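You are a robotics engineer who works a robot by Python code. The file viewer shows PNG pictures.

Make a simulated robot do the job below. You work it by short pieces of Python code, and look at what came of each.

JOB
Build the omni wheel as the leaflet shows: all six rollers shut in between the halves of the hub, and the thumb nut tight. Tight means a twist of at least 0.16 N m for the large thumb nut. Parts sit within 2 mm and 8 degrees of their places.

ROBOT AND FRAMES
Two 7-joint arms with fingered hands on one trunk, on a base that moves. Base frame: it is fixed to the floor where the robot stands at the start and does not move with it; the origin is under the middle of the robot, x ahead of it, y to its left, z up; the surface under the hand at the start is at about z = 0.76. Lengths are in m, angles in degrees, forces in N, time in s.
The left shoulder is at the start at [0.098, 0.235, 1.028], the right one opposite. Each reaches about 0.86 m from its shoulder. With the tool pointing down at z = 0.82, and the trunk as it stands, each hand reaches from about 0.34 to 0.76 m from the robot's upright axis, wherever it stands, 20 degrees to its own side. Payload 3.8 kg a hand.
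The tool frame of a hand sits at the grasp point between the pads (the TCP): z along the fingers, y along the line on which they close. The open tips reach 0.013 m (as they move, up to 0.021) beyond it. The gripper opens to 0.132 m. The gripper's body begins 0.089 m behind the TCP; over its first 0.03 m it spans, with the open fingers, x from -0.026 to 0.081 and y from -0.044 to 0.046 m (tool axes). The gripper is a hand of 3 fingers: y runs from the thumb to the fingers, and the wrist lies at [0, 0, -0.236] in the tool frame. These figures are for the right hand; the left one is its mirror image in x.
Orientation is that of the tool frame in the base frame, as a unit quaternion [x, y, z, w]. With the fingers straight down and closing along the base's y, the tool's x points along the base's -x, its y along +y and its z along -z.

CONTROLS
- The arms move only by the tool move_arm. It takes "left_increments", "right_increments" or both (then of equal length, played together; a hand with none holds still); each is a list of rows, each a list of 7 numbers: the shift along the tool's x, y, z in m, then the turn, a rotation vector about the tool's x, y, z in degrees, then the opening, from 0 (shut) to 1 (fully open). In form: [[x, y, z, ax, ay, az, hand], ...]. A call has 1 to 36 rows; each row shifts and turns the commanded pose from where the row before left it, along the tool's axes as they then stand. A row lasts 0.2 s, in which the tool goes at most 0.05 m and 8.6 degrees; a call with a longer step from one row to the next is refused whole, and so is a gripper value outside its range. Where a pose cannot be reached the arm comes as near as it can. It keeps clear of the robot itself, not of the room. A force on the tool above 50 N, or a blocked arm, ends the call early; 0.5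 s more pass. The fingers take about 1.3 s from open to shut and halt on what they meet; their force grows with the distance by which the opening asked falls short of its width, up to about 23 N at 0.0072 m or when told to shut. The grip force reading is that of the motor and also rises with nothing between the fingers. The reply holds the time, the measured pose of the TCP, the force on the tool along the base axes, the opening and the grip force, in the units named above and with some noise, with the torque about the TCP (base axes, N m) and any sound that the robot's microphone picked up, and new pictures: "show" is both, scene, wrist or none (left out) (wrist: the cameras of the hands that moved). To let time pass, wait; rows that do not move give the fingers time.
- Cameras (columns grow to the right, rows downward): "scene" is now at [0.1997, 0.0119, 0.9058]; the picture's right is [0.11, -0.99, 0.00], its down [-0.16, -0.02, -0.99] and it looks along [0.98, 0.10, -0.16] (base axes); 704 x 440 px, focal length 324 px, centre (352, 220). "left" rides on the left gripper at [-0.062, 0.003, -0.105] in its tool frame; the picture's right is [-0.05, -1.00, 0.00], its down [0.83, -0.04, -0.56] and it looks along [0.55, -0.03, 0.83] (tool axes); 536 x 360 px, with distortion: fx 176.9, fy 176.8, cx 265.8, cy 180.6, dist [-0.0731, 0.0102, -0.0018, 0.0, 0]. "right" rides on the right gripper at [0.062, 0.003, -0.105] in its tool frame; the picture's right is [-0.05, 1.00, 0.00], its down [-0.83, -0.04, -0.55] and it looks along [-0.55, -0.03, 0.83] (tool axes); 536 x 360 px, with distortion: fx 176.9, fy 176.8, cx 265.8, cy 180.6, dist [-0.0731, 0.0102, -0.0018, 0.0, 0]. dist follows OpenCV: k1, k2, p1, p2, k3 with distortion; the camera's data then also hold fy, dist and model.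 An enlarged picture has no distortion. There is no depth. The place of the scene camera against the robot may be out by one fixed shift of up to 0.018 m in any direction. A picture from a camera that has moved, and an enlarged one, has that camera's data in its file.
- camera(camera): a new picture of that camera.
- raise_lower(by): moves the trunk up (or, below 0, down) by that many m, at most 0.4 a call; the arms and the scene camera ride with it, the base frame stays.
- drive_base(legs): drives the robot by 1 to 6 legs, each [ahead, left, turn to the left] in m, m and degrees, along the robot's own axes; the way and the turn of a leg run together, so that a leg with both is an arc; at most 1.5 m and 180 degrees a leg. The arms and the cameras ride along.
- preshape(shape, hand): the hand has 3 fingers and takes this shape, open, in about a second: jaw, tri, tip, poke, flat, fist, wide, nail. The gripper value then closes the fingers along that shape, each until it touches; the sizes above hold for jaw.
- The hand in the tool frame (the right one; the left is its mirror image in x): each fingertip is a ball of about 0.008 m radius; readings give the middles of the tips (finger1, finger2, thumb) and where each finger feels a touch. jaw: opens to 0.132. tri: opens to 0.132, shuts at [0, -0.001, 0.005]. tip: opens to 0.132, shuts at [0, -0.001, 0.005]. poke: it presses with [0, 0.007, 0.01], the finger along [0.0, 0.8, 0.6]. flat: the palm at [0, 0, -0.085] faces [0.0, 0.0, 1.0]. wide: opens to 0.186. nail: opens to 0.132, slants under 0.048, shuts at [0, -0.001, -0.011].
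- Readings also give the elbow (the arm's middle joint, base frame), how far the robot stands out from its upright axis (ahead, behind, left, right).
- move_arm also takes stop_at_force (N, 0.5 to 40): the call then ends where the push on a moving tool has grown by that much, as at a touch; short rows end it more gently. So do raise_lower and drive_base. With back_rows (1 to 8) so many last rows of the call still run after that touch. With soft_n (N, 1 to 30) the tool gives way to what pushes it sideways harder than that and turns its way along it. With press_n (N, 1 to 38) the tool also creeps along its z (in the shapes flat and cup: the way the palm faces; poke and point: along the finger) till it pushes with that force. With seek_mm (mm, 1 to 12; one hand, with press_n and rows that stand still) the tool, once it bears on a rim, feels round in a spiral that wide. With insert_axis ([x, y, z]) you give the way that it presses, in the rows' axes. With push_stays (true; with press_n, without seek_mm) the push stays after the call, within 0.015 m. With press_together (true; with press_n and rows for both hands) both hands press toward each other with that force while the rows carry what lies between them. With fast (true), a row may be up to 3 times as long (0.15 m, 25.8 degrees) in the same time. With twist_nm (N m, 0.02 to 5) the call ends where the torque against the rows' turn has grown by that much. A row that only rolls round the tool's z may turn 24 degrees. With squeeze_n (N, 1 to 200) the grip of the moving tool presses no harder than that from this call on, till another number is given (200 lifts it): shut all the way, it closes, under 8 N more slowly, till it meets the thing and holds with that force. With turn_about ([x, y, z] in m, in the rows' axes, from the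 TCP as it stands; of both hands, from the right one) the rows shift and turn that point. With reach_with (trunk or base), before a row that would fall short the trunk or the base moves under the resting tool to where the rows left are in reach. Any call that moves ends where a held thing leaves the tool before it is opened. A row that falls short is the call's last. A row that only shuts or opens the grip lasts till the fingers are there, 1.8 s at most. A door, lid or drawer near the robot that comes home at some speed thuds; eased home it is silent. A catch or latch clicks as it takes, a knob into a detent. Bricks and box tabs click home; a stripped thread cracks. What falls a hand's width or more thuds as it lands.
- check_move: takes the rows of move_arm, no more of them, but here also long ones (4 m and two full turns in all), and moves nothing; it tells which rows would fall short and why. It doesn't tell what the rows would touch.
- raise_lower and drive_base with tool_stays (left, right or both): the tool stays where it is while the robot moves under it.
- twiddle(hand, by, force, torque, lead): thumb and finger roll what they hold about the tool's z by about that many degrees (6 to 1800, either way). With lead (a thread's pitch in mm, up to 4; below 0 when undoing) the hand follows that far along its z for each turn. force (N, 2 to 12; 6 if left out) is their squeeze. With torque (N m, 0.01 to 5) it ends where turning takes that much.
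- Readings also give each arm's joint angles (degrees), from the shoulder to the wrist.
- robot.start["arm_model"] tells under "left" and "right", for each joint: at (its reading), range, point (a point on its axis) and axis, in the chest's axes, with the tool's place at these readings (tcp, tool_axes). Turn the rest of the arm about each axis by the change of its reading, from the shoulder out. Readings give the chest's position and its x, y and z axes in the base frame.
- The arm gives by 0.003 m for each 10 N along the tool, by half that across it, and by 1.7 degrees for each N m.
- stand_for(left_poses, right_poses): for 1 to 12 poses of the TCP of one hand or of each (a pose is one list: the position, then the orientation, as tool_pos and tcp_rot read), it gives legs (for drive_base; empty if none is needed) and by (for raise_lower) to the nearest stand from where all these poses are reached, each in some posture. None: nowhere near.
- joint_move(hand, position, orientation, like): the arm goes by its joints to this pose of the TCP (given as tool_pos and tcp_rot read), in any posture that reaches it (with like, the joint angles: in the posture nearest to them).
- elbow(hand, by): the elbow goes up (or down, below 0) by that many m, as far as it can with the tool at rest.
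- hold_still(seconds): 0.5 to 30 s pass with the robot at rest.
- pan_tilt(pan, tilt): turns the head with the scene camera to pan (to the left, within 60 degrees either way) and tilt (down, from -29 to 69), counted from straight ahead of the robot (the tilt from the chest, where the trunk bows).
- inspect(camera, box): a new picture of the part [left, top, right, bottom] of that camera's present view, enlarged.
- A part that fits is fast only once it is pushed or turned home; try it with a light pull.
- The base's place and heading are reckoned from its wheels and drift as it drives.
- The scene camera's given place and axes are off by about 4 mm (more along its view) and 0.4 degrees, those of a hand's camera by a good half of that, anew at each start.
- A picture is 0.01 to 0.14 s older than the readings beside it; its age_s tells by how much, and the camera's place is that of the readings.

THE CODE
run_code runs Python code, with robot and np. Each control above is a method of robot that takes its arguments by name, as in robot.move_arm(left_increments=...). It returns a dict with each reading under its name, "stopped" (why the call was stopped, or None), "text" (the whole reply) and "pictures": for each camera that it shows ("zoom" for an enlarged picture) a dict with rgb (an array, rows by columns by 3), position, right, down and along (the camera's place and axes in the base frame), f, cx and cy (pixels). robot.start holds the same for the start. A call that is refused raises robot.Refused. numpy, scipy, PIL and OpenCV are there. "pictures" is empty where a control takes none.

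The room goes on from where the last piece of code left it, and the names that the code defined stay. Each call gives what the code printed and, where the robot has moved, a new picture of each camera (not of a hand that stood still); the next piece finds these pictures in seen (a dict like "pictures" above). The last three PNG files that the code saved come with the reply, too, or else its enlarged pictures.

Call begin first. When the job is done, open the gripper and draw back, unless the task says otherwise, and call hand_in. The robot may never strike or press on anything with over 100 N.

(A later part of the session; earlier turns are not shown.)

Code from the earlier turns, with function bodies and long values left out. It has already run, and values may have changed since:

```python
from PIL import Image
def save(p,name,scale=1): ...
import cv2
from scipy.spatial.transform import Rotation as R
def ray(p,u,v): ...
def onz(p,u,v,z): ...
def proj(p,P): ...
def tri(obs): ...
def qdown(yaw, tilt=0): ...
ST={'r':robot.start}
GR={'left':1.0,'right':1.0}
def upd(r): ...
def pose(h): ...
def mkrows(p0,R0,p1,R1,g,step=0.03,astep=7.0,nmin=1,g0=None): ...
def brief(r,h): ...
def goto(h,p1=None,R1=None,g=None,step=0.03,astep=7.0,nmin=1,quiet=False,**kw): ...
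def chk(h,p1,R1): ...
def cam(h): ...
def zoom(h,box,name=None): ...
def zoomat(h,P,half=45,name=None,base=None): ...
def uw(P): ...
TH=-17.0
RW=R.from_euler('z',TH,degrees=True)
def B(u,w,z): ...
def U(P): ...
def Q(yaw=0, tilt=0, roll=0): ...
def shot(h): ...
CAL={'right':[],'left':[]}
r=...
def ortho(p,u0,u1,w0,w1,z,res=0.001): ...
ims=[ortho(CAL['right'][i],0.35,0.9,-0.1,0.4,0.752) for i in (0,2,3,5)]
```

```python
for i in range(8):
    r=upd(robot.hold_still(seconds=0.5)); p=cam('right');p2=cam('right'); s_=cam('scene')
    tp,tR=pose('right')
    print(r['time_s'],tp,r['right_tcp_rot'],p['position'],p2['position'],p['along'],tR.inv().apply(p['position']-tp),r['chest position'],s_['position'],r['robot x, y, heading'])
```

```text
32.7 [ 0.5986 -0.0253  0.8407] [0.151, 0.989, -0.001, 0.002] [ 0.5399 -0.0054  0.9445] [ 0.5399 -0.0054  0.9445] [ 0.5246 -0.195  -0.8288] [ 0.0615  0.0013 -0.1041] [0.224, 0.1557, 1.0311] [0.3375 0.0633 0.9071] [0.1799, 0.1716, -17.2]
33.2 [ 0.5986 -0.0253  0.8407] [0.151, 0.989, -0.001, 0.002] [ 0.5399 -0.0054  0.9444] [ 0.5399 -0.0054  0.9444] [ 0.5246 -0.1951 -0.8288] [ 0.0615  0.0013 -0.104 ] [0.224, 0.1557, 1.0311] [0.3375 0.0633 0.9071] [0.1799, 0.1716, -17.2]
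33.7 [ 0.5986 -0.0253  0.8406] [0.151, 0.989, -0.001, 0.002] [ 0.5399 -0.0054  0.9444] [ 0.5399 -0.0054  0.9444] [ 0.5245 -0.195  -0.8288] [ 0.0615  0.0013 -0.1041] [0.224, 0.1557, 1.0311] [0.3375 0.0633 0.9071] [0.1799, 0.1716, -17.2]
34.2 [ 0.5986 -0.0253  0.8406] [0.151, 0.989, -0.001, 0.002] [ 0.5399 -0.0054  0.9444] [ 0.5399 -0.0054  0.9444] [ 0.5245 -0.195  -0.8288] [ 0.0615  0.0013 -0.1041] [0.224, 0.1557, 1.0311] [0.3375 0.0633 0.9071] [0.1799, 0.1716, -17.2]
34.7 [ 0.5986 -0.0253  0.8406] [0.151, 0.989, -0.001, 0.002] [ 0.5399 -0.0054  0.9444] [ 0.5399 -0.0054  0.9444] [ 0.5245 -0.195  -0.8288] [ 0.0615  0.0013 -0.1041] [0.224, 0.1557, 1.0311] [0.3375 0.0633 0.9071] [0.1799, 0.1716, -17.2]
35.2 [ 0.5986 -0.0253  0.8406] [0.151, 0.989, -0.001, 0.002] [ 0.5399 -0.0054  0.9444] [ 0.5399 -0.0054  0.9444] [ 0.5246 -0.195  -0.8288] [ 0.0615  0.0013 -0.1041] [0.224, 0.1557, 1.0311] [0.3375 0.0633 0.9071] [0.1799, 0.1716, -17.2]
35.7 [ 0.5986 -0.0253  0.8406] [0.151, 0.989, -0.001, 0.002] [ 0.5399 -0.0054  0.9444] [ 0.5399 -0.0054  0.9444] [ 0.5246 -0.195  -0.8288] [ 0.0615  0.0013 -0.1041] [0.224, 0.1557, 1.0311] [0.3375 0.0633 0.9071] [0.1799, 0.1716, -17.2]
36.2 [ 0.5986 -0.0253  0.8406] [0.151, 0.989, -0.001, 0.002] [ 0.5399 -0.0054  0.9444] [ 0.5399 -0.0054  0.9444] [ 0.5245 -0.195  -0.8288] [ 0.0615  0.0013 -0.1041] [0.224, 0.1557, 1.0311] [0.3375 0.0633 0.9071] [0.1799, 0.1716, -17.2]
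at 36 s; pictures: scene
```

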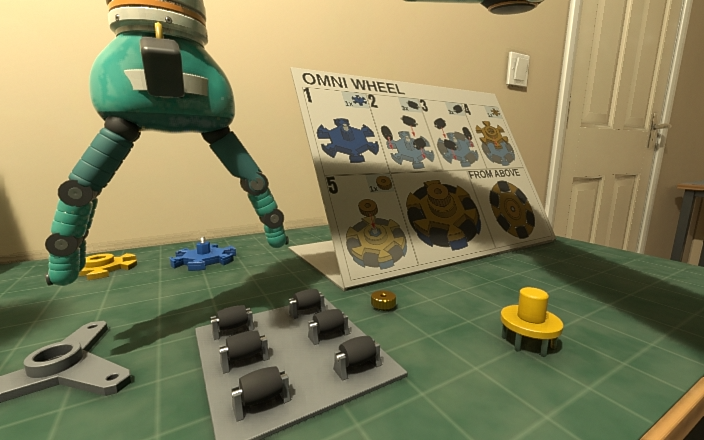

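```python
from scipy.optimize import least_squares
from scipy.ndimage import map_coordinates, gaussian_filter
def camR(p): 
    M=np.stack([p['right'],p['down'],p['along']],1); return R.from_matrix(M)
def withpose(p,pos,Rm):
    q=dict(p);M=Rm.as_matrix();q['position']=np.array(pos);q['right'],q['down'],q['along']=M[:,0],M[:,1],M[:,2];return q
def pert(p,x):
    Rc=camR(p); return withpose(p,p['position']+Rc.apply(x[:3]),Rc*R.from_rotvec(x[3:6]))
GRID=dict(u0=0.487,w0=0.030,z=0.752,s=0.05,a=0.0)
def gridpts(G,i,j):
    # fractional grid idx -> base
    a=np.radians(G['a']);du=i*G['s'];dw=j*G['s']
    return RW.apply(np.stack([G['u0']+np.cos(a)*du-np.sin(a)*dw,G['w0']+np.sin(a)*du+np.cos(a)*dw,np.full(np.shape(du),G['z'])],-1))
def matmask(rgb):
    rgb=gaussian_filter(rgb.astype(float),(1,1,0));r,g,b=rgb[...,0],rgb[...,1],rgb[...,2]
    m=(g>r*1.08)&(g>b*1.15)&(r>b*0.93)&(g>35)
    return m
def findlines(p,G,win=0.008,rng=((-2,9),(-6,10)),maxd=0.45):
    rgb=np.asarray(p['rgb']).astype(float); L=np.log(rgb[...,0]+rgb[...,1]+rgb[...,2]+10); M=matmask(rgb).astype(float)
    H,W=L.shape; out=[]
    t=np.linspace(-win,win,33)/G['s']; al=np.linspace(-0.12,0.12,9)
    for ax in (0,1):
        for k in range(*rng[ax]):
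            for m in np.arange(rng[1-ax][0],rng[1-ax][1]):
              for fr in (0.3,0.7):
                c=(k,m+fr) if ax==0 else (m+fr,k)
                Pc=gridpts(G,np.array([c[0]]),np.array([c[1]]))
                d=(Pc[0]-p['position'])
                if d@p['along']<0.03 or np.linalg.norm(d)>maxd or d@p['along']/np.linalg.norm(d)<0.5: continue
                uvc=proj(p,Pc)[0]
                if not(3<uvc[0]<W-3 and 3<uvc[1]<H-3): continue
                TT,AA=np.meshgrid(t,al)
                I,J=(k+TT,m+fr+AA) if ax==0 else (m+fr+AA,k+TT)
                uv=proj(p,gridpts(G,I.ravel(),J.ravel()))
                if uv.min()<1 or uv[:,0].max()>W-2 or uv[:,1].max()>H-2: continue
                if map_coordinates(M,[uv[:,1]-.5,uv[:,0]-.5],order=0).mean()<0.99: continue
                pr=map_coordinates(L,[uv[:,1]-.5,uv[:,0]-.5],order=1).reshape(TT.shape).mean(0)
                pr=pr-np.linspace(pr[:3].mean(),pr[-3:].mean(),len(pr))
                i=int(np.argmax(pr))
                if i<5 or i>27 or pr[i]<0.03 or pr.min()<-0.35*pr[i]: continue
                wgt=np.clip(pr-0.5*pr[i],0,None); 
                idx=np.nonzero(wgt)[0]
                if idx.max()-idx.min()+1!=len(idx): continue
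                t0=(wgt*t).sum()/wgt.sum()
                c2=(k+t0,m+fr) if ax==0 else (m+fr,k+t0)
                out.append((ax,k,*proj(p,gridpts(G,np.array([c2[0]]),np.array([c2[1]])))[0],m+fr))
    return np.array(out)
def lineres(p,G,ob):
    ax,k,uv,m=ob[:,0],ob[:,1],ob[:,2:4],ob[:,4]
    def pt(mm): return proj(p,gridpts(G,np.where(ax==0,k,mm),np.where(ax==0,mm,k)))
    a=pt(m-0.05);b=pt(m+0.05);d=b-a;d/=np.linalg.norm(d,axis=1)[:,None];e=uv-(a+b)/2
    return d[:,0]*e[:,1]-d[:,1]*e[:,0]
def fitgrid(p,G,prior=None,wins=(0.014,0.008,0.006),**kw):
    q=p
    for win in wins:
        ob=findlines(q,G,win,**kw)
        f=lambda x: np.r_[lineres(pert(p,x),G,ob),x[:3]/0.05,x[3:]/0.2] if prior is None else np.r_[lineres(pert(p,x),G,ob),x[:3]/prior[0]*0.3,x[3:]/prior[1]*0.3]
        so=least_squares(f,np.zeros(6),loss='soft_l1',f_scale=0.3,x_scale=[1e-3]*3+[5e-3]*3)
        q=pert(p,so.x)
    res=lineres(q,G,ob)
    return q,so.x,ob,res
OB={'right':[],'left':[]}
for p in CAL['right']:
    q,x,ob,res=fitgrid(p,GRID)
    OB['right'].append(ob)
    print(len(ob),np.round(np.median(np.abs(res)),2),x[:3]*1000,np.degrees(x[3:]),U(q['position']-p['position'])*1000)
im=np.asarray(p['rgb']).astype(np.uint8).copy()
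im=cv2.resize(im,None,fx=2,fy=2)
for o in ob: cv2.circle(im,(int(o[2]*2),int(o[3]*2)),2,(255,0,0),-1)
Image.fromarray(im).save('z0.png')
```

```text
213 0.3 [ 2.5989 -1.5145  4.2712] [-0.2061  0.0842 -0.6111] [ 1.2455  2.5334 -4.3957]
228 0.26 [-1.6541 -2.3563  5.7491] [-0.1183  0.0828 -0.6065] [ 2.0475 -0.4423 -6.0788]
205 0.24 [-4.3009 -3.5799  3.7416] [-0.0839  0.0056 -0.7529] [ 4.2438 -1.088  -5.1107]
194 0.38 [3.3329 0.6822 4.9069] [-0.1433 -0.0507 -0.7322] [ 1.958   3.1497 -4.6794]
177 0.31 [ 5.5875 -6.0512  2.3231] [-0.2301  0.1616 -0.6289] [ 1.6759  6.5552 -5.2397]
165 0.31 [ 3.0459 -8.9982 -0.576 ] [-0.2201  0.2124 -0.6522] [ 3.4719  7.6187 -4.5253]
156 0.31 [  0.562  -11.9242  -1.4684] [-0.0941  0.1783 -0.6329] [ 7.6711  7.4987 -5.439 ]
187 0.29 [ 3.0867 -2.3171  4.8427] [-0.1745  0.1673 -0.6205] [ 0.9597  3.0281 -5.3159]
at 36 s; pictures: z0.png
```

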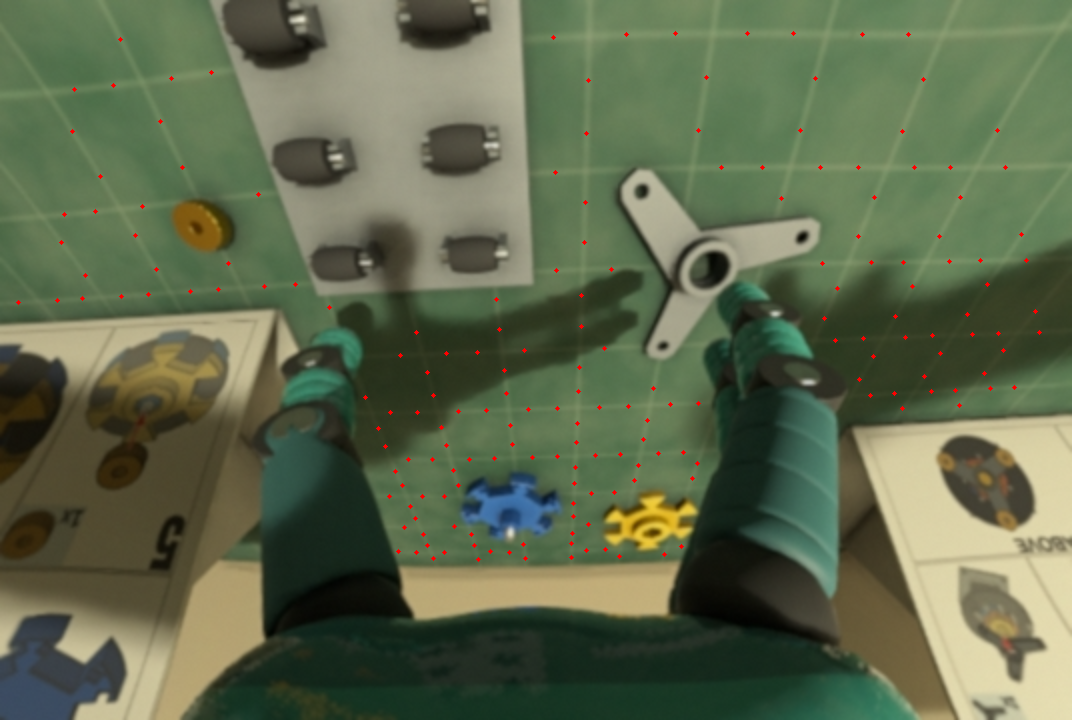

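```python
def gridpts(G,i,j):
    a=np.radians(G['a'])
    i=np.asarray(i,float);j=np.asarray(j,float)
    du=i*G['s']+np.interp(i,np.arange(-4,12),G.get('ou',np.zeros(16)));dw=j*G.get('sw',G['s'])+np.interp(j,np.arange(-8,16),G.get('ow',np.zeros(24)))
    return RW.apply(np.stack([G['u0']+np.cos(a)*du-np.sin(a)*dw,G['w0']+np.sin(a)*du+np.cos(a)*dw,np.full(np.shape(du),G['z'])],-1))
def toolcam(p):
    al=np.array([-0.5548,-0.0293,0.8314]);ri=np.array([-0.0517,0.9987,0.0007]);al/=np.linalg.norm(al);ri-=al*(ri@al);ri/=np.linalg.norm(ri)
    return withpose(p,p['tp']+p['tR'].apply([0.0617,0.003,-0.1047]),p['tR']*R.from_matrix(np.stack([ri,np.cross(al,ri),al],1)))
def unpack(x):
    G=dict(u0=x[6],w0=x[7],z=x[8],s=x[9],sw=x[10],a=x[11],ou=x[12:28],ow=x[28:52]);return G
def joint(ps,obs,free=True):
    def f(x):
        G=unpack(x)
        return np.concatenate([lineres(pert(p,x[:6]),G,ob) for p,ob in zip(ps,obs)]+[x[12:]/(0.001 if free else 1e-6)*0.3])
    x0=np.r_[np.zeros(6),0.487,0.030,0.755,0.05,0.05,0,np.zeros(40)]
    so=least_squares(f,x0,loss='soft_l1',f_scale=0.3,x_scale=[1e-3]*3+[5e-3]*3+[1e-3]*3+[1e-4,1e-4,0.2]+[1e-3]*40)
    x=so.x;print('med',np.median(np.abs(so.fun[:-40])),'cam',x[:3]*1000,np.degrees(x[3:6]),'grid',x[6:12]);
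    if free: print(np.round(x[12:28]*1000,1),np.round(x[28:]*1000,1))
    return x
x=joint(CAL['right'],OB['right'],False)
xt=joint([toolcam(p) for p in CAL['right']],OB['right'],True)
x=joint(CAL['right'],OB['right'],True)
GRID=unpack(x);CO={'right':x[:6].copy()}
for p in CAL['right']:
    q,xx,ob,res=fitgrid(pert(p,CO['right']),GRID,wins=(0.007,))
    print(len(ob),np.round(np.median(np.abs(res)),2),np.degrees(xx[3:]),U(q['position']-pert(p,CO['right'])['position'])*1000)
```

```text
med 0.414241737685868 cam [ 0.0554 -1.3698 -5.9419] [-0.1075 -0.3326  0.1486] grid [ 0.4796  0.0283  0.7611  0.0501  0.05   -0.9326]
med 0.30711180446006986 cam [-0.9129 -1.4903 -6.511 ] [-0.0981  0.14   -0.5568] grid [ 0.4811  0.027   0.7604  0.0504  0.0503 -0.0396]
[ 0.  -0.  -0.1  0.9 -0.6  0.3 -0.6  0.5 -0.6  0.4 -0.6  0.9 -0.2  0.
  0.  -0. ] [ 0.  -0.  -0.  -0.1  1.  -0.   0.5 -0.7  0.3 -1.  -0.  -0.9  0.2 -0.6
  0.5 -0.3  0.9  0.2  0.   0.   0.   0.   0.   0. ]
med 0.25283585676489956 cam [ 0.0573 -1.2506 -6.7939] [-0.0915 -0.3184  0.1231] grid [ 0.4791  0.0278  0.7607  0.0504  0.0503 -0.8892]
[ 0.   0.  -0.4  0.6 -0.6  0.5 -0.5  0.7 -0.4  0.7 -0.3  0.5 -0.7  0.
  0.  -0. ] [-0.   0.  -0.   1.   1.2 -1.1 -0.2 -1.   0.3 -0.7  0.4 -0.5  0.5 -0.7
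  0.3 -0.4  1.1  0.1  0.   0.   0.   0.   0.   0. ]
206 0.08 [-0.107  -0.0252  0.0262] [-0.1416 -0.2508  0.8704]
215 0.07 [-0.0121 -0.0128 -0.0307] [-0.147  -0.3922 -0.8047]
202 0.07 [ 0.0211 -0.017  -0.1099] [-0.7705 -0.2078  0.3507]
194 0.09 [-0.0972  0.0986  0.0073] [-0.5432 -0.5825 -0.6537]
175 0.1 [-0.0387 -0.053   0.0041] [0.317  0.6799 0.1368]
157 0.07 [ 0.0071 -0.0758 -0.0485] [-0.5729 -0.0845  1.2571]
155 0.07 [-0.0003 -0.0764 -0.061 ] [ 0.4486  0.224  -0.2197]
188 0.08 [-0.0281 -0.0027  0.0077] [-0.0238  0.2708 -0.0186]
at 36 s; pictures: none, as the robot has not moved
```

```python
r=upd(robot.pan_tilt(pan=-12,tilt=14))
r=goto('right',B(0.66,0.15,0.83),Q(0))
def fing(h,r=None):
    r=r or ST['r']; print(r[h+'_shape'],r[h+'_width'],r[h+'_fingertips'])
ims=[]
for sh in ('tip','nail'):
    r=upd(robot.preshape(shape=sh,hand='right'));fing('right')
    for g in (0.3,0.15):
        r=goto('right',g=g,quiet=True);upd(robot.hold_still(seconds=0.5));fing('right')
        a=zoomat('scene',pose('right')[0]+[0,0,0.015],60)['rgb']
        b=zoom('right',[208,130,328,230])['rgb']
        ims.append(np.hstack([cv2.resize(a,(572,357)),b]))
Image.fromarray(np.vstack(ims[:2])).save('z0.png');Image.fromarray(np.vstack(ims[2:])).save('z1.png')
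```

```text
right t 38.6 pos [ 0.6756 -0.0508  0.8308] z [ 0.  0. -1.] yaw(y) -16.7 F [0.2, -0.1, 1.1] M [0.0, 0.0, -0.01] w 0.132 gf 0.1 stop: None
   >> right joints allow a turn about the tool's z of: [190.0, -150.0]
tip 0.132 [[0.0115, 0.0736, 0.0053], [-0.0119, 0.075, 0.0047], [0.0005, -0.075, 0.0032]]
tip 0.0387 [[0.0122, 0.0277, 0.0047], [-0.0122, 0.0279, 0.0054], [0.0, -0.0297, 0.0045]]
tip 0.0199 [[0.0118, 0.0179, 0.0048], [-0.0122, 0.0191, 0.0052], [0.0003, -0.0193, 0.0043]]
nail 0.1261 [[0.012, 0.0716, 0.0062], [-0.0124, 0.0719, 0.0061], [0.0002, -0.0728, 0.0045]]
nail 0.0395 [[0.0118, 0.0272, -0.0107], [-0.0121, 0.0282, -0.0111], [0.0005, -0.0298, -0.0119]]
nail 0.0198 [[0.0122, 0.0182, -0.0112], [-0.0118, 0.0191, -0.0112], [0.0002, -0.0182, -0.0114]]
at 50 s; pictures: scene, right, z0.png, z1.png
```

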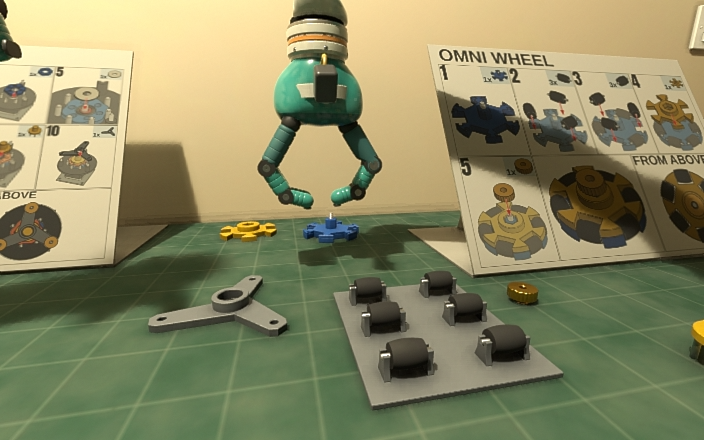

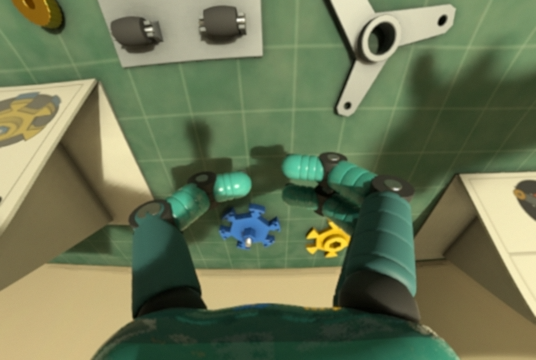

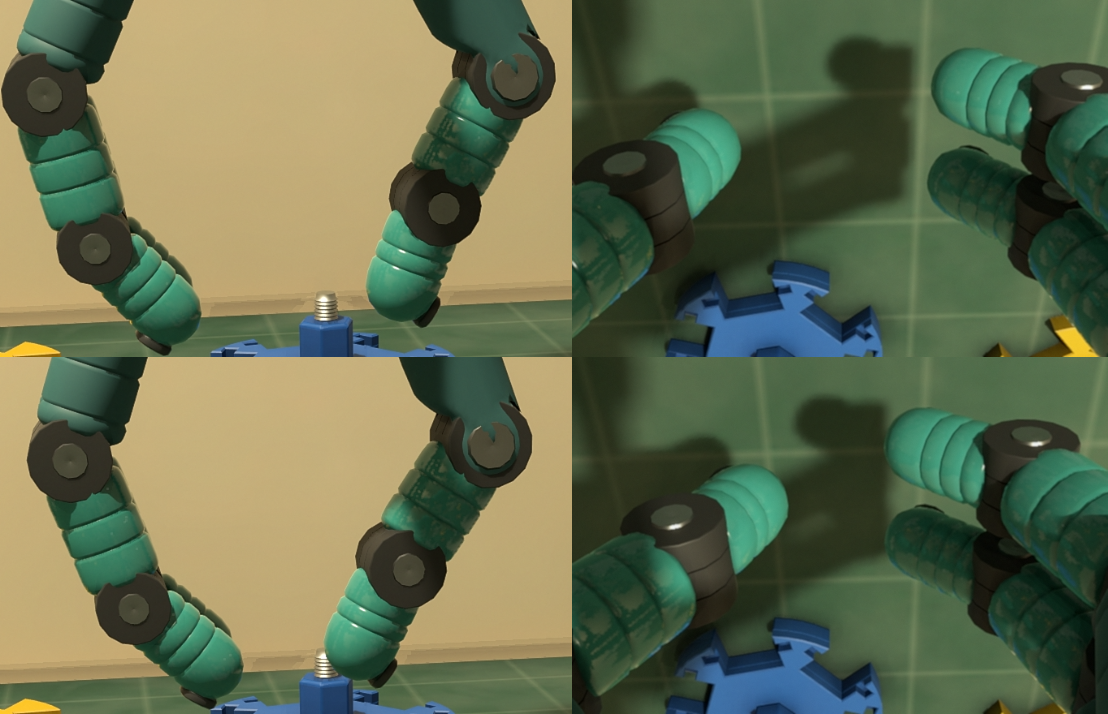

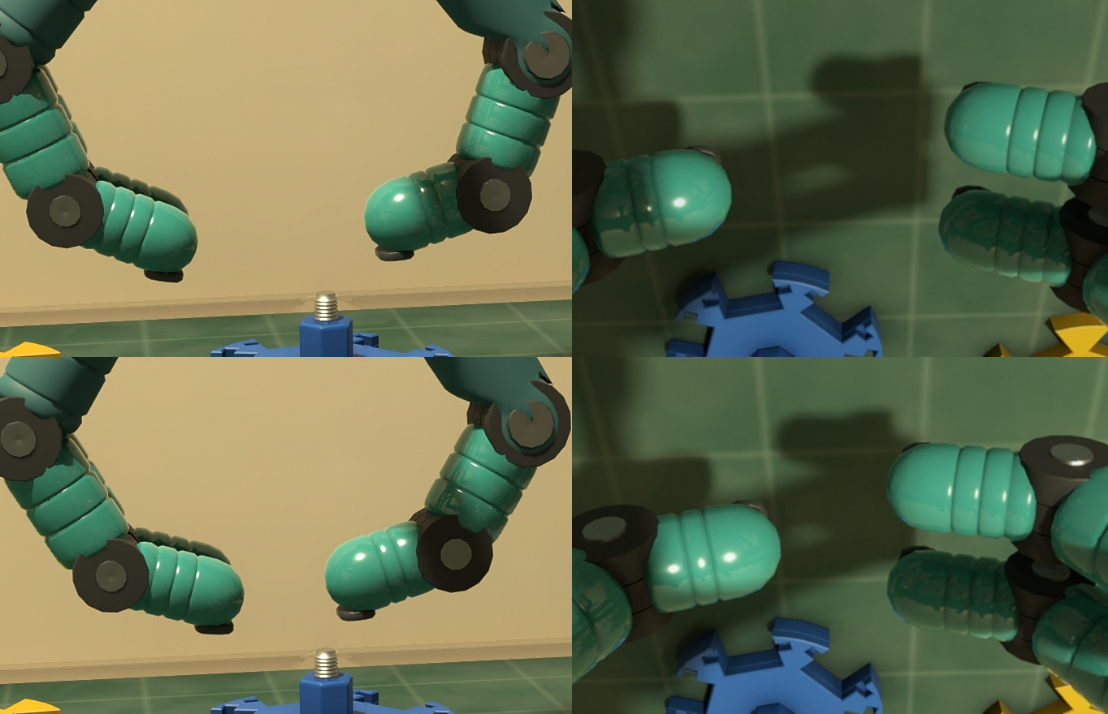

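```python
r=upd(robot.preshape(shape='tip',hand='right'))
r=goto('right',B(0.69,0.145,0.79),Q(0),g=0.15)
upd(robot.hold_still(seconds=0.5))
def gshot(h,**kw):
    p=shot(h); q0=pert(p,CO[h]); q,xx,ob,res=fitgrid(q0,GRID,prior=(0.002,0.01),wins=(0.007,0.006),**kw)
    q['raw']=p;q['x']=xx;q['ob']=ob
    print('  grid n',len(ob),'med',np.round(np.median(np.abs(res)),2),'d',np.round(U(q['position']-q0['position'])*1000,2),np.round(np.degrees(xx[3:]),2))
    return q
q=gshot('right');CAL['right'].append(q['raw']);OB['right'].append(q['ob'])
r=goto('right',B(0.69,0.145,0.765),step=0.002,stop_at_force=2.0)
print(r['text'])
r=upd(robot.hold_still(seconds=1));brief(r,'right');fing('right')
q=gshot('right');CAL['right'].append(q['raw']);OB['right'].append(q['ob'])
print(q['position'],q['tp'])
TOUCH=q
zoomat('scene',B(0.69,0.145,0.77),58,'z0.png');
```

```text
right t 51.5 pos [ 0.7014 -0.0627  0.7886] z [ 0.002 -0.    -1.   ] yaw(y) -16.6 F [0.3, -0.1, 0.2] M [0.04, -0.01, 0.01] w 0.0902 gf 0.1 stop: None
   >> right joints allow a turn about the tool's z of: [200.0, -140.0]
  grid n 116 med 0.08 d [ 1.48 -0.42 -1.28] [-0.01 -0.03 -0.05]
right t 55.2 pos [ 0.703  -0.0623  0.7738] z [ 0.002 -0.002 -1.   ] yaw(y) -16.7 F [0.1, 0.8, 0.3] M [-0.01, -0.03, -0.01] w 0.0191 gf 0.1 stop: stopped in row 10 (right hand): the force on the tool changed by as much as was asked; the commanded pose now lies on the row's line, as far along as the tool got
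   >> right_touch: [-, -, [0.0012, -0.0212, 0.0155]]
   >> right joints allow a turn about the tool's z of: [200.0, -140.0]
   >> stopped in row 10 (right hand): the force on the tool changed by as much as was asked; the commanded pose now lies on the row's line, as far along as the tool got
time_s: 55.2
left_tool_pos: [0.6379, 0.241, 0.9588]
left_tcp_rot: [0.15, 0.989, 0.0, -0.001]
left_ft_force: [-0.4, -0.5, 0.4]
left_moment: [-0.03, 0.01, -0.01]
left_width: 0.1321
left_grip_force: 0.1
left_shape: jaw
left_fingertips: [[-0.0119, 0.074, 0.0047], [0.0125, 0.0736, 0.0054], [0.0008, -0.0745, 0.0043]]
left_joint angles: [114.6, 77.1, -49.2, 119.4, -68.1, 108.3, -15.7]
left_elbow: [0.6164, 0.518, 1.0915]
right_tool_pos: [0.703, -0.0623, 0.7738]
right_tcp_rot: [0.145, 0.989, -0.001, 0.001]
right_ft_force: [0.1, 0.8, 0.3]
right_moment: [-0.01, -0.03, -0.01]
right_width: 0.0191
right_grip_force: 0.1
right_shape: tip
right_fingertips: [[0.0118, 0.0179, 0.0051], [-0.0125, 0.0185, 0.005], [-0.0003, -0.019, 0.0037]]
right_touch: [-, -, [0.0012, -0.0212, 0.0155]]
right_joint angles: [118.0, 46.4, -82.8, 83.5, 94.4, -82.9, -27.6]
right_elbow: [0.4784, -0.2533, 1.0462]
right joints allow a turn about the tool's z of: [200.0, -140.0]
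trunk travel left (down, up): [-0.324, 0.157]
robot x, y, heading: [0.1799, 0.1716, -17.2]
stands out: [0.621, 0.284, 0.532, 0.387]
chest position: [0.2234, 0.1567, 1.0244]
chest axes: [[0.819, -0.254, -0.5146], [0.2962, 0.9551, 0.0], [0.4915, -0.1524, 0.8575]]
head pan, tilt: [-12.1, 13.9]
stopped in row 10 (right hand): the force on the tool changed by as much as was asked; the commanded pose now lies on the row's line, as far along as the tool got
right t 56.2 pos [ 0.7025 -0.063   0.7737] z [ 0.002 -0.    -1.   ] yaw(y) -16.8 F [0.2, 0.4, 0.5] M [0.06, 0.0, 0.01] w 0.0191 gf 0.0 stop: None
   >> left_mean force: [0.01, 0.0, 0.05]
   >> right_mean force: [0.18, -0.01, -0.02]
tip 0.0191 [[0.0118, 0.0179, 0.0051], [-0.0125, 0.0185, 0.005], [-0.0003, -0.019, 0.0037]]
  grid n 115 med 0.09 d [ 0.79 -0.44 -0.95] [ 0.01 -0.07  0.05]
[ 0.6392 -0.0409  0.8834] [ 0.7025 -0.063   0.7737]
at 56 s; pictures: scene, right, z0.png
```

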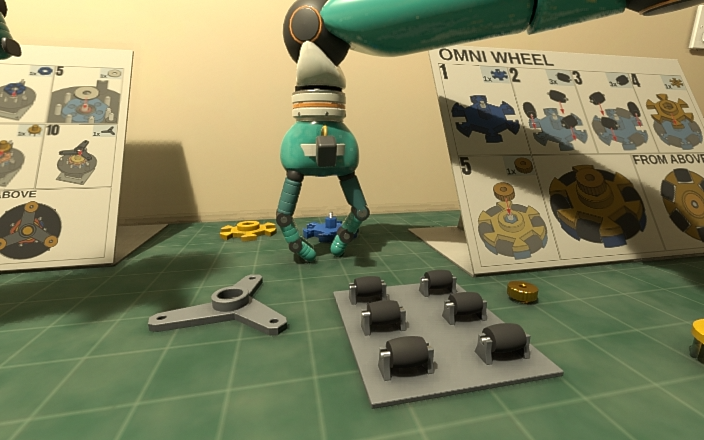

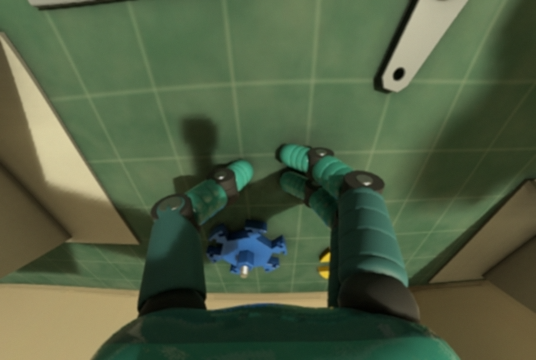

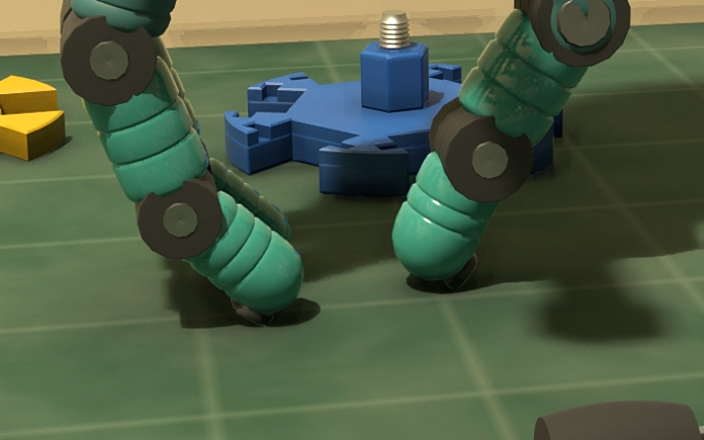

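```python
r=goto('right',B(0.69,0.145,0.81),Q(0),g=0.15)
for (u,w,z,yaw,tilt,roll) in [(0.70,0.16,0.82,0,-30,0),(0.66,0.16,0.82,0,15,0),(0.68,0.17,0.82,0,-10,20),(0.68,0.17,0.92,0,-10,0)]:
    r=goto('right',B(u,w,z),Q(yaw,tilt,roll));upd(robot.hold_still(seconds=0.5))
    q=gshot('right');CAL['right'].append(q['raw']);OB['right'].append(q['ob'])
for i,p in enumerate(CAL['right']):
    q,xx,ob,res=fitgrid(pert(p,CO['right']),GRID,wins=(0.007,0.006));OB['right'][i]=ob
def joint2(ps,obs,zp=None,co=None):
    n=len(ps)
    def f(x):
        G=unpack(x);N=x[52:].reshape(n,6)
        return np.concatenate([lineres(pert(pert(p,x[:6]),N[i]),G,ob)/0.25 for i,(p,ob) in enumerate(zip(ps,obs))]+[x[12:52]/0.001,(N[:,:3]/0.0005).ravel(),(N[:,3:]/0.001).ravel(),[0 if zp is None else (x[8]-zp)/0.0005]])
    x0=np.r_[co,GRID['u0'],GRID['w0'],GRID['z'],GRID['s'],GRID['sw'],GRID['a'],GRID['ou'],GRID['ow'],np.zeros(6*n)]
    so=least_squares(f,x0,loss='soft_l1',f_scale=1.5,x_scale=[1e-3]*3+[5e-3]*3+[1e-3]*3+[1e-4,1e-4,0.2]+[1e-3]*40+([1e-3]*3+[2e-3]*3)*n,max_nfev=12)
    x=so.x;print('cost',so.cost,'cam',x[:3]*1000,np.degrees(x[3:6]),'grid',x[6:12],x[9:11]*1000);
    print(np.round(x[52:].reshape(n,6)*1000,2))
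    return x
import time;t=time.time()
x=joint2(CAL['right'],OB['right'],None,CO['right']);print(time.time()-t)
```

```text
right t 57.1 pos [ 0.702  -0.0621  0.8113] z [ 0.  0. -1.] yaw(y) -17.4 F [-0.7, -0.2, 0.3] M [-0.02, -0.01, 0.01] w 0.0191 gf 0.2 stop: None
   >> right joints allow a turn about the tool's z of: [200.0, -140.0]
right t 58.6 pos [ 0.7148 -0.0531  0.8186] z [-0.459  0.138 -0.877] yaw(y) -16.7 F [-0.1, 1.0, -0.1] M [0.01, 0.03, 0.0] w 0.0191 gf 0.0 stop: None
   >> right joints allow a turn about the tool's z of: [240.0, -110.0]
  grid n 153 med 0.09 d [ 0.69 -1.06 -0.2 ] [ 0.02  0.12 -0.05]
right t 61.1 pos [ 0.6772 -0.0394  0.8204] z [ 0.243 -0.08  -0.967] yaw(y) -17.0 F [-0.2, 0.4, -0.2] M [-0.03, -0.01, 0.0] w 0.0191 gf 0.0 stop: None
   >> right joints allow a turn about the tool's z of: [180.0, -160.0]
  grid n 116 med 0.09 d [ 1.09 -0.95 -0.16] [-0.04 -0.07 -0.02]
right t 63.0 pos [ 0.7003 -0.0369  0.8208] z [-0.054  0.383 -0.922] yaw(y) -20.7 F [0.6, 0.5, 0.4] M [-0.02, 0.0, 0.01] w 0.0191 gf 0.0 stop: None
   >> right joints allow a turn about the tool's z of: [230.0, -130.0]
  grid n 141 med 0.07 d [ 0.66  0.3  -0.71] [-0.09  0.04 -0.06]
right t 64.8 pos [ 0.7    -0.0364  0.9188] z [-0.168  0.047 -0.985] yaw(y) -17.1 F [0.2, 0.4, -0.6] M [0.01, 0.02, 0.02] w 0.0191 gf 0.1 stop: None
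   >> right joints allow a turn about the tool's z of: [230.0, -140.0]
  grid n 187 med 0.1 d [ 0.12 -1.01  0.25] [ 0.05 -0.   -0.1 ]
cost 190.34766624153428 cam [-0.0817 -2.2573 -4.4332] [-0.1013 -0.1913 -0.1502] grid [ 0.4806  0.0284  0.7601  0.0499  0.0499 -0.6061] [49.8839 49.8811]
[[-0.03  0.84 -0.48 -1.04 -0.35  0.95]
 [-0.18 -0.46  0.64  0.32  0.47  0.22]
 [ 0.71  0.11 -0.17 -0.02  0.08 -1.17]
 [-0.31 -0.1   0.77 -0.62  0.55  0.04]
 [ 0.67 -0.04 -0.37 -0.24 -0.04  0.27]
 [-0.64  0.56 -0.91 -0.44 -0.75 -0.2 ]
 [ 0.23 -0.53 -0.12  0.52 -2.   -0.27]
 [ 0.37  0.24 -0.06  0.02  0.52  0.84]
 [ 0.23  0.07  0.65  0.03  0.12 -0.19]
 [ 0.14 -0.23 -0.1   0.54 -0.23  1.4 ]
 [-0.11  0.15  0.04 -0.21  0.52 -1.12]
 [-0.68  0.26 -0.26  0.18  0.45  1.05]
 [ 0.07 -0.07  0.46  0.42  0.18 -0.45]
 [-0.49 -0.82  0.06  0.37 -0.29 -1.45]]
24.760650396347046
at 65 s; pictures: scene, right
```

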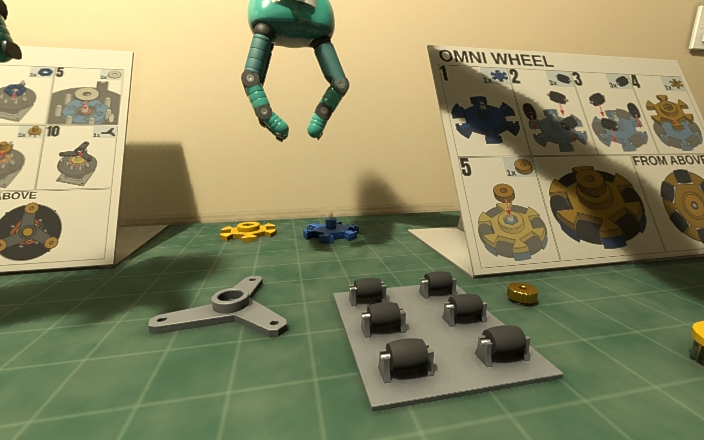

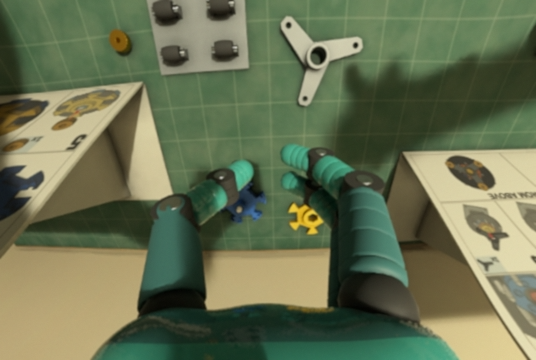

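```python
GRID=unpack(x);CO['right']=x[:6].copy();ZT=GRID['z']
TC={}
def handeye(h):
    ts=[];rs=[]
    for p in CAL[h]:
        q,xx,ob,res=fitgrid(pert(p,CO[h]),GRID,prior=(0.002,0.01),wins=(0.006,))
        ts.append(p['tR'].inv().apply(q['position']-p['tp']));rs.append((p['tR'].inv()*camR(q)).as_quat())
    ts=np.array(ts);Rs=R.from_quat(rs);Rm=Rs.mean()
    print(ts.mean(0)*1000,ts.std(0)*1000,np.degrees((Rs*Rm.inv()).as_rotvec()).std(0))
    TC[h]=(ts.mean(0),Rm)
handeye('right')
def tcp_of(q,h):
    Rt=camR(q)*TC[h][1].inv(); return q['position']-Rt.apply(TC[h][0]),Rt
def yawof(Rt):
    y=U(Rt.apply([0,1,0]));return (np.degrees(np.arctan2(y[1],y[0]))-90+180)%360-180
def gzoom(h,q,P,half=45,name=None):
    z=zoomat(h,P,half,None,base=q)
    # carry the correction of the wide picture over to the enlarged one
    z=withpose(z,q['position'],camR(q)*camR(q['raw']).inv()*camR(z))
    if name: save(z,name,2)
    return z
r=goto('right',B(0.79,0.14,0.84),Q(0,-15),g=0.6);upd(robot.hold_still(seconds=0.5))
print(ST['r']['right_joint angles'])
q=gshot('right');H1=gzoom('right',q,B(0.805,0.115,0.77),75,'z0.png')
```

```text
[  66.1242    3.1622 -107.1949] [0.7442 0.5094 0.682 ] [0.0425 0.0636 0.0719]
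right t 66.8 pos [ 0.7679 -0.0773  0.8634] z [-0.225  0.064 -0.972] yaw(y) -17.0 F [-0.8, -0.1, 0.3] M [-0.02, -0.03, 0.0] w 0.0791 gf 0.1 stop: None
   >> right hand out of reach, approached as far as the arm can: row 4 (row 4: the arm is stretched; short by 0.013 m and 0.0 degrees)
   >> right joints allow a turn about the tool's z of: [240.0, -110.0]
[127.9, 16.3, -72.9, 9.6, 93.4, -108.3, -68.2]
  grid n 146 med 0.04 d [-0.98 -1.41 -0.53] [-0.01 -0.02 -0.02]
at 67 s; pictures: scene, right, z0.png
```

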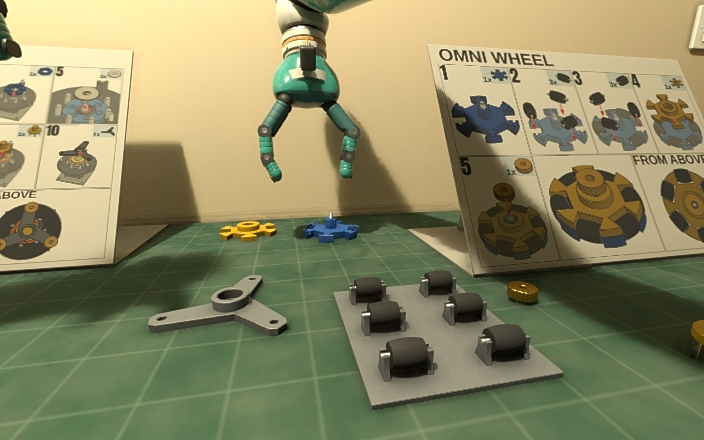

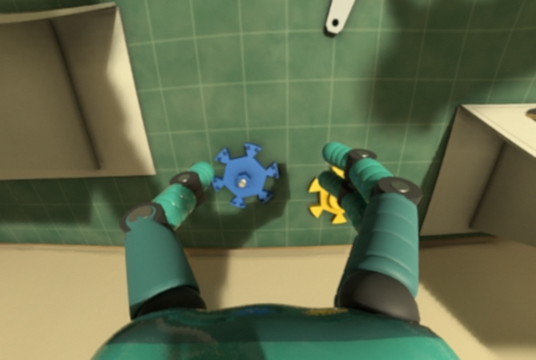

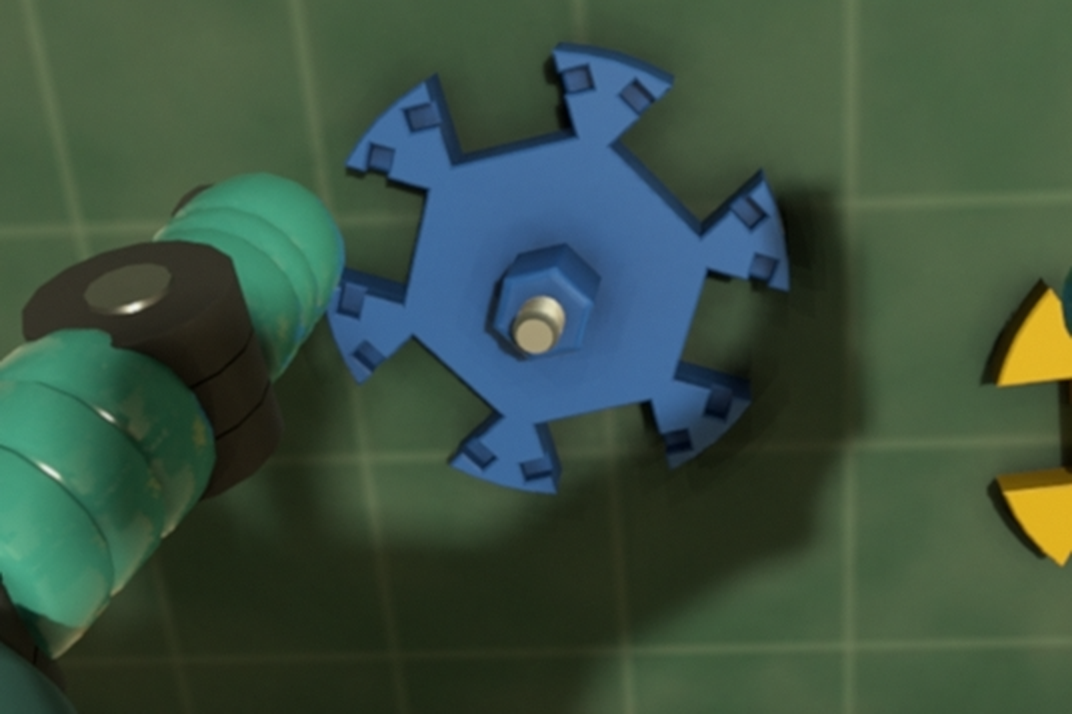

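```python
r=goto('right',B(0.76,0.12,0.80),Q(0,12),g=0.9);upd(robot.hold_still(seconds=0.5))
print(ST['r']['right_joint angles'])
q=gshot('right');H2=gzoom('right',q,B(0.805,0.115,0.77),80,'z0.png')
```

```text
right t 68.9 pos [ 0.7625 -0.1091  0.8   ] z [ 0.202 -0.061 -0.977] yaw(y) -17.1 F [-0.1, 0.4, 0.4] M [0.0, -0.02, -0.04] w 0.1179 gf 0.1 stop: None
   >> right joints allow a turn about the tool's z of: [210.0, -140.0]
[114.2, 47.6, -73.3, 79.8, 80.5, -83.5, -32.1]
  grid n 113 med 0.04 d [-1.83 -0.14  0.44] [-0.1  -0.06  0.05]
at 70 s; pictures: scene, right, z0.png
```

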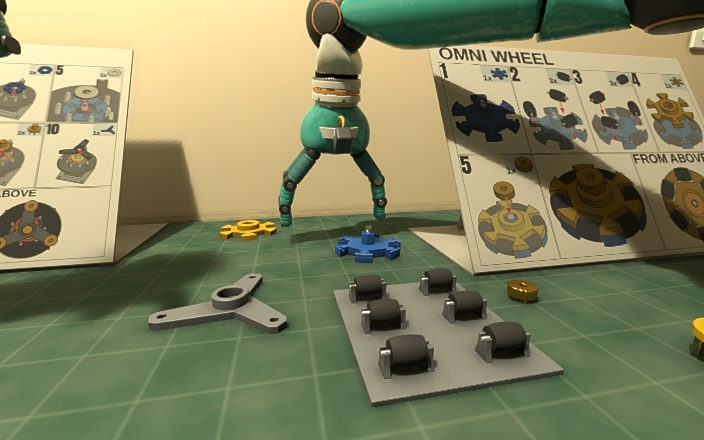

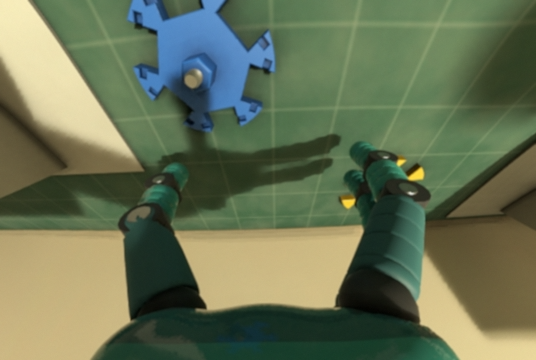

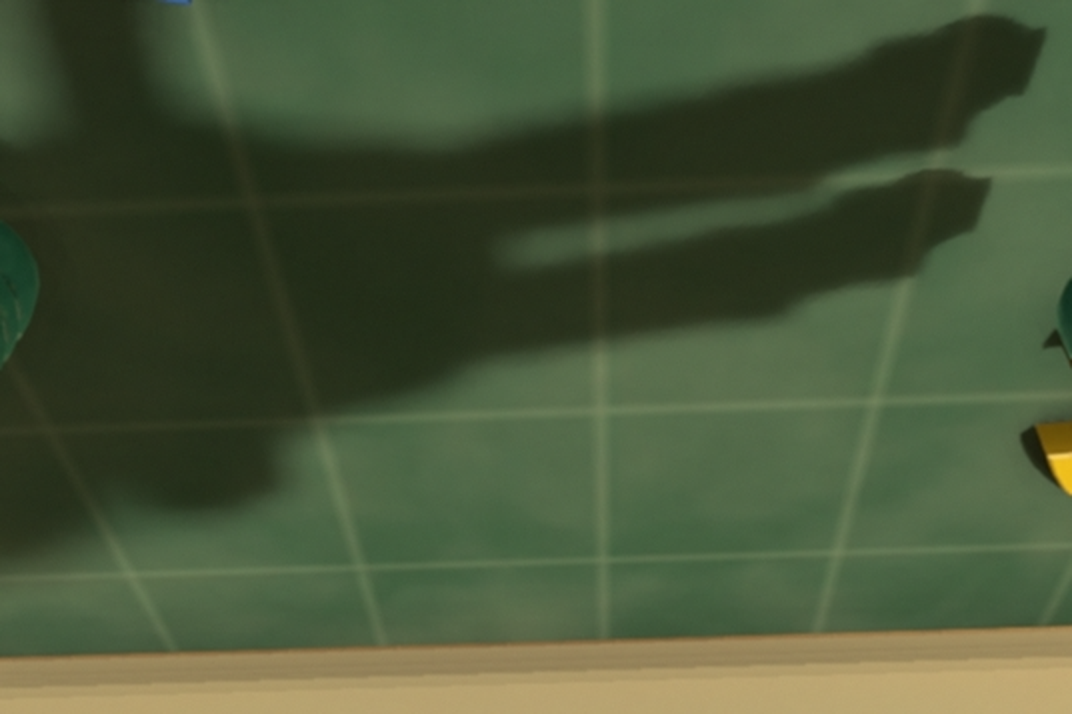

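```python
def safe(h,p1=None,R1=None,g=None,step=0.015,astep=4.0,**kw):
    p0,R0=pose(h)
    rows=mkrows(p0,R0,p0 if p1 is None else p1,R0 if R1 is None else R1,GR[h],0.1,20)
    t=robot.check_move(**{h+'_increments':rows})['text']
    if not t.startswith('every row is in reach'):
        raise RuntimeError(t)
    return goto(h,p1,R1,g,step,astep,**kw)
r=safe('right',B(0.755,0.12,0.84),None)
r=safe('right',B(0.71,0.12,0.84),Q(0,0));upd(robot.hold_still(seconds=0.5))
print(ST['r']['right_joint angles'])
q=gshot('right');H1=gzoom('right',q,B(0.715,0.075,0.77),80,'z0.png')
r=safe('right',B(0.66,0.12,0.82),Q(0,0));upd(robot.hold_still(seconds=0.5))
q=gshot('right');H2=gzoom('right',q,B(0.715,0.075,0.77),80,'z1.png')
```

```text
right t 70.6 pos [ 0.7559 -0.1065  0.8401] z [ 0.2   -0.06  -0.978] yaw(y) -17.0 F [0.4, 0.6, 1.2] M [0.01, -0.01, -0.03] w 0.1179 gf 0.1 stop: None
   >> right joints allow a turn about the tool's z of: [210.0, -140.0]
right t 71.8 pos [ 0.714  -0.0914  0.8398] z [-0.004  0.001 -1.   ] yaw(y) -16.7 F [0.8, -0.3, -0.6] M [0.01, 0.03, -0.01] w 0.1179 gf 0.0 stop: None
   >> right joints allow a turn about the tool's z of: [200.0, -130.0]
[116.7, 47.8, -69.3, 79.1, 92.0, -95.7, -33.1]
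  grid n 135 med 0.04 d [ 0.04  0.1  -0.28] [-0.05  0.07  0.03]
right t 73.6 pos [ 0.6663 -0.0792  0.8206] z [ 0.     0.002 -1.   ] yaw(y) -17.2 F [0.8, 0.4, -0.4] M [0.06, 0.02, 0.01] w 0.1179 gf 0.0 stop: None
   >> right joints allow a turn about the tool's z of: [190.0, -140.0]
  grid n 135 med 0.05 d [ 0.02 -1.14  1.15] [ 0.02  0.01 -0.04]
at 74 s; pictures: scene, right, z0.png, z1.png
```

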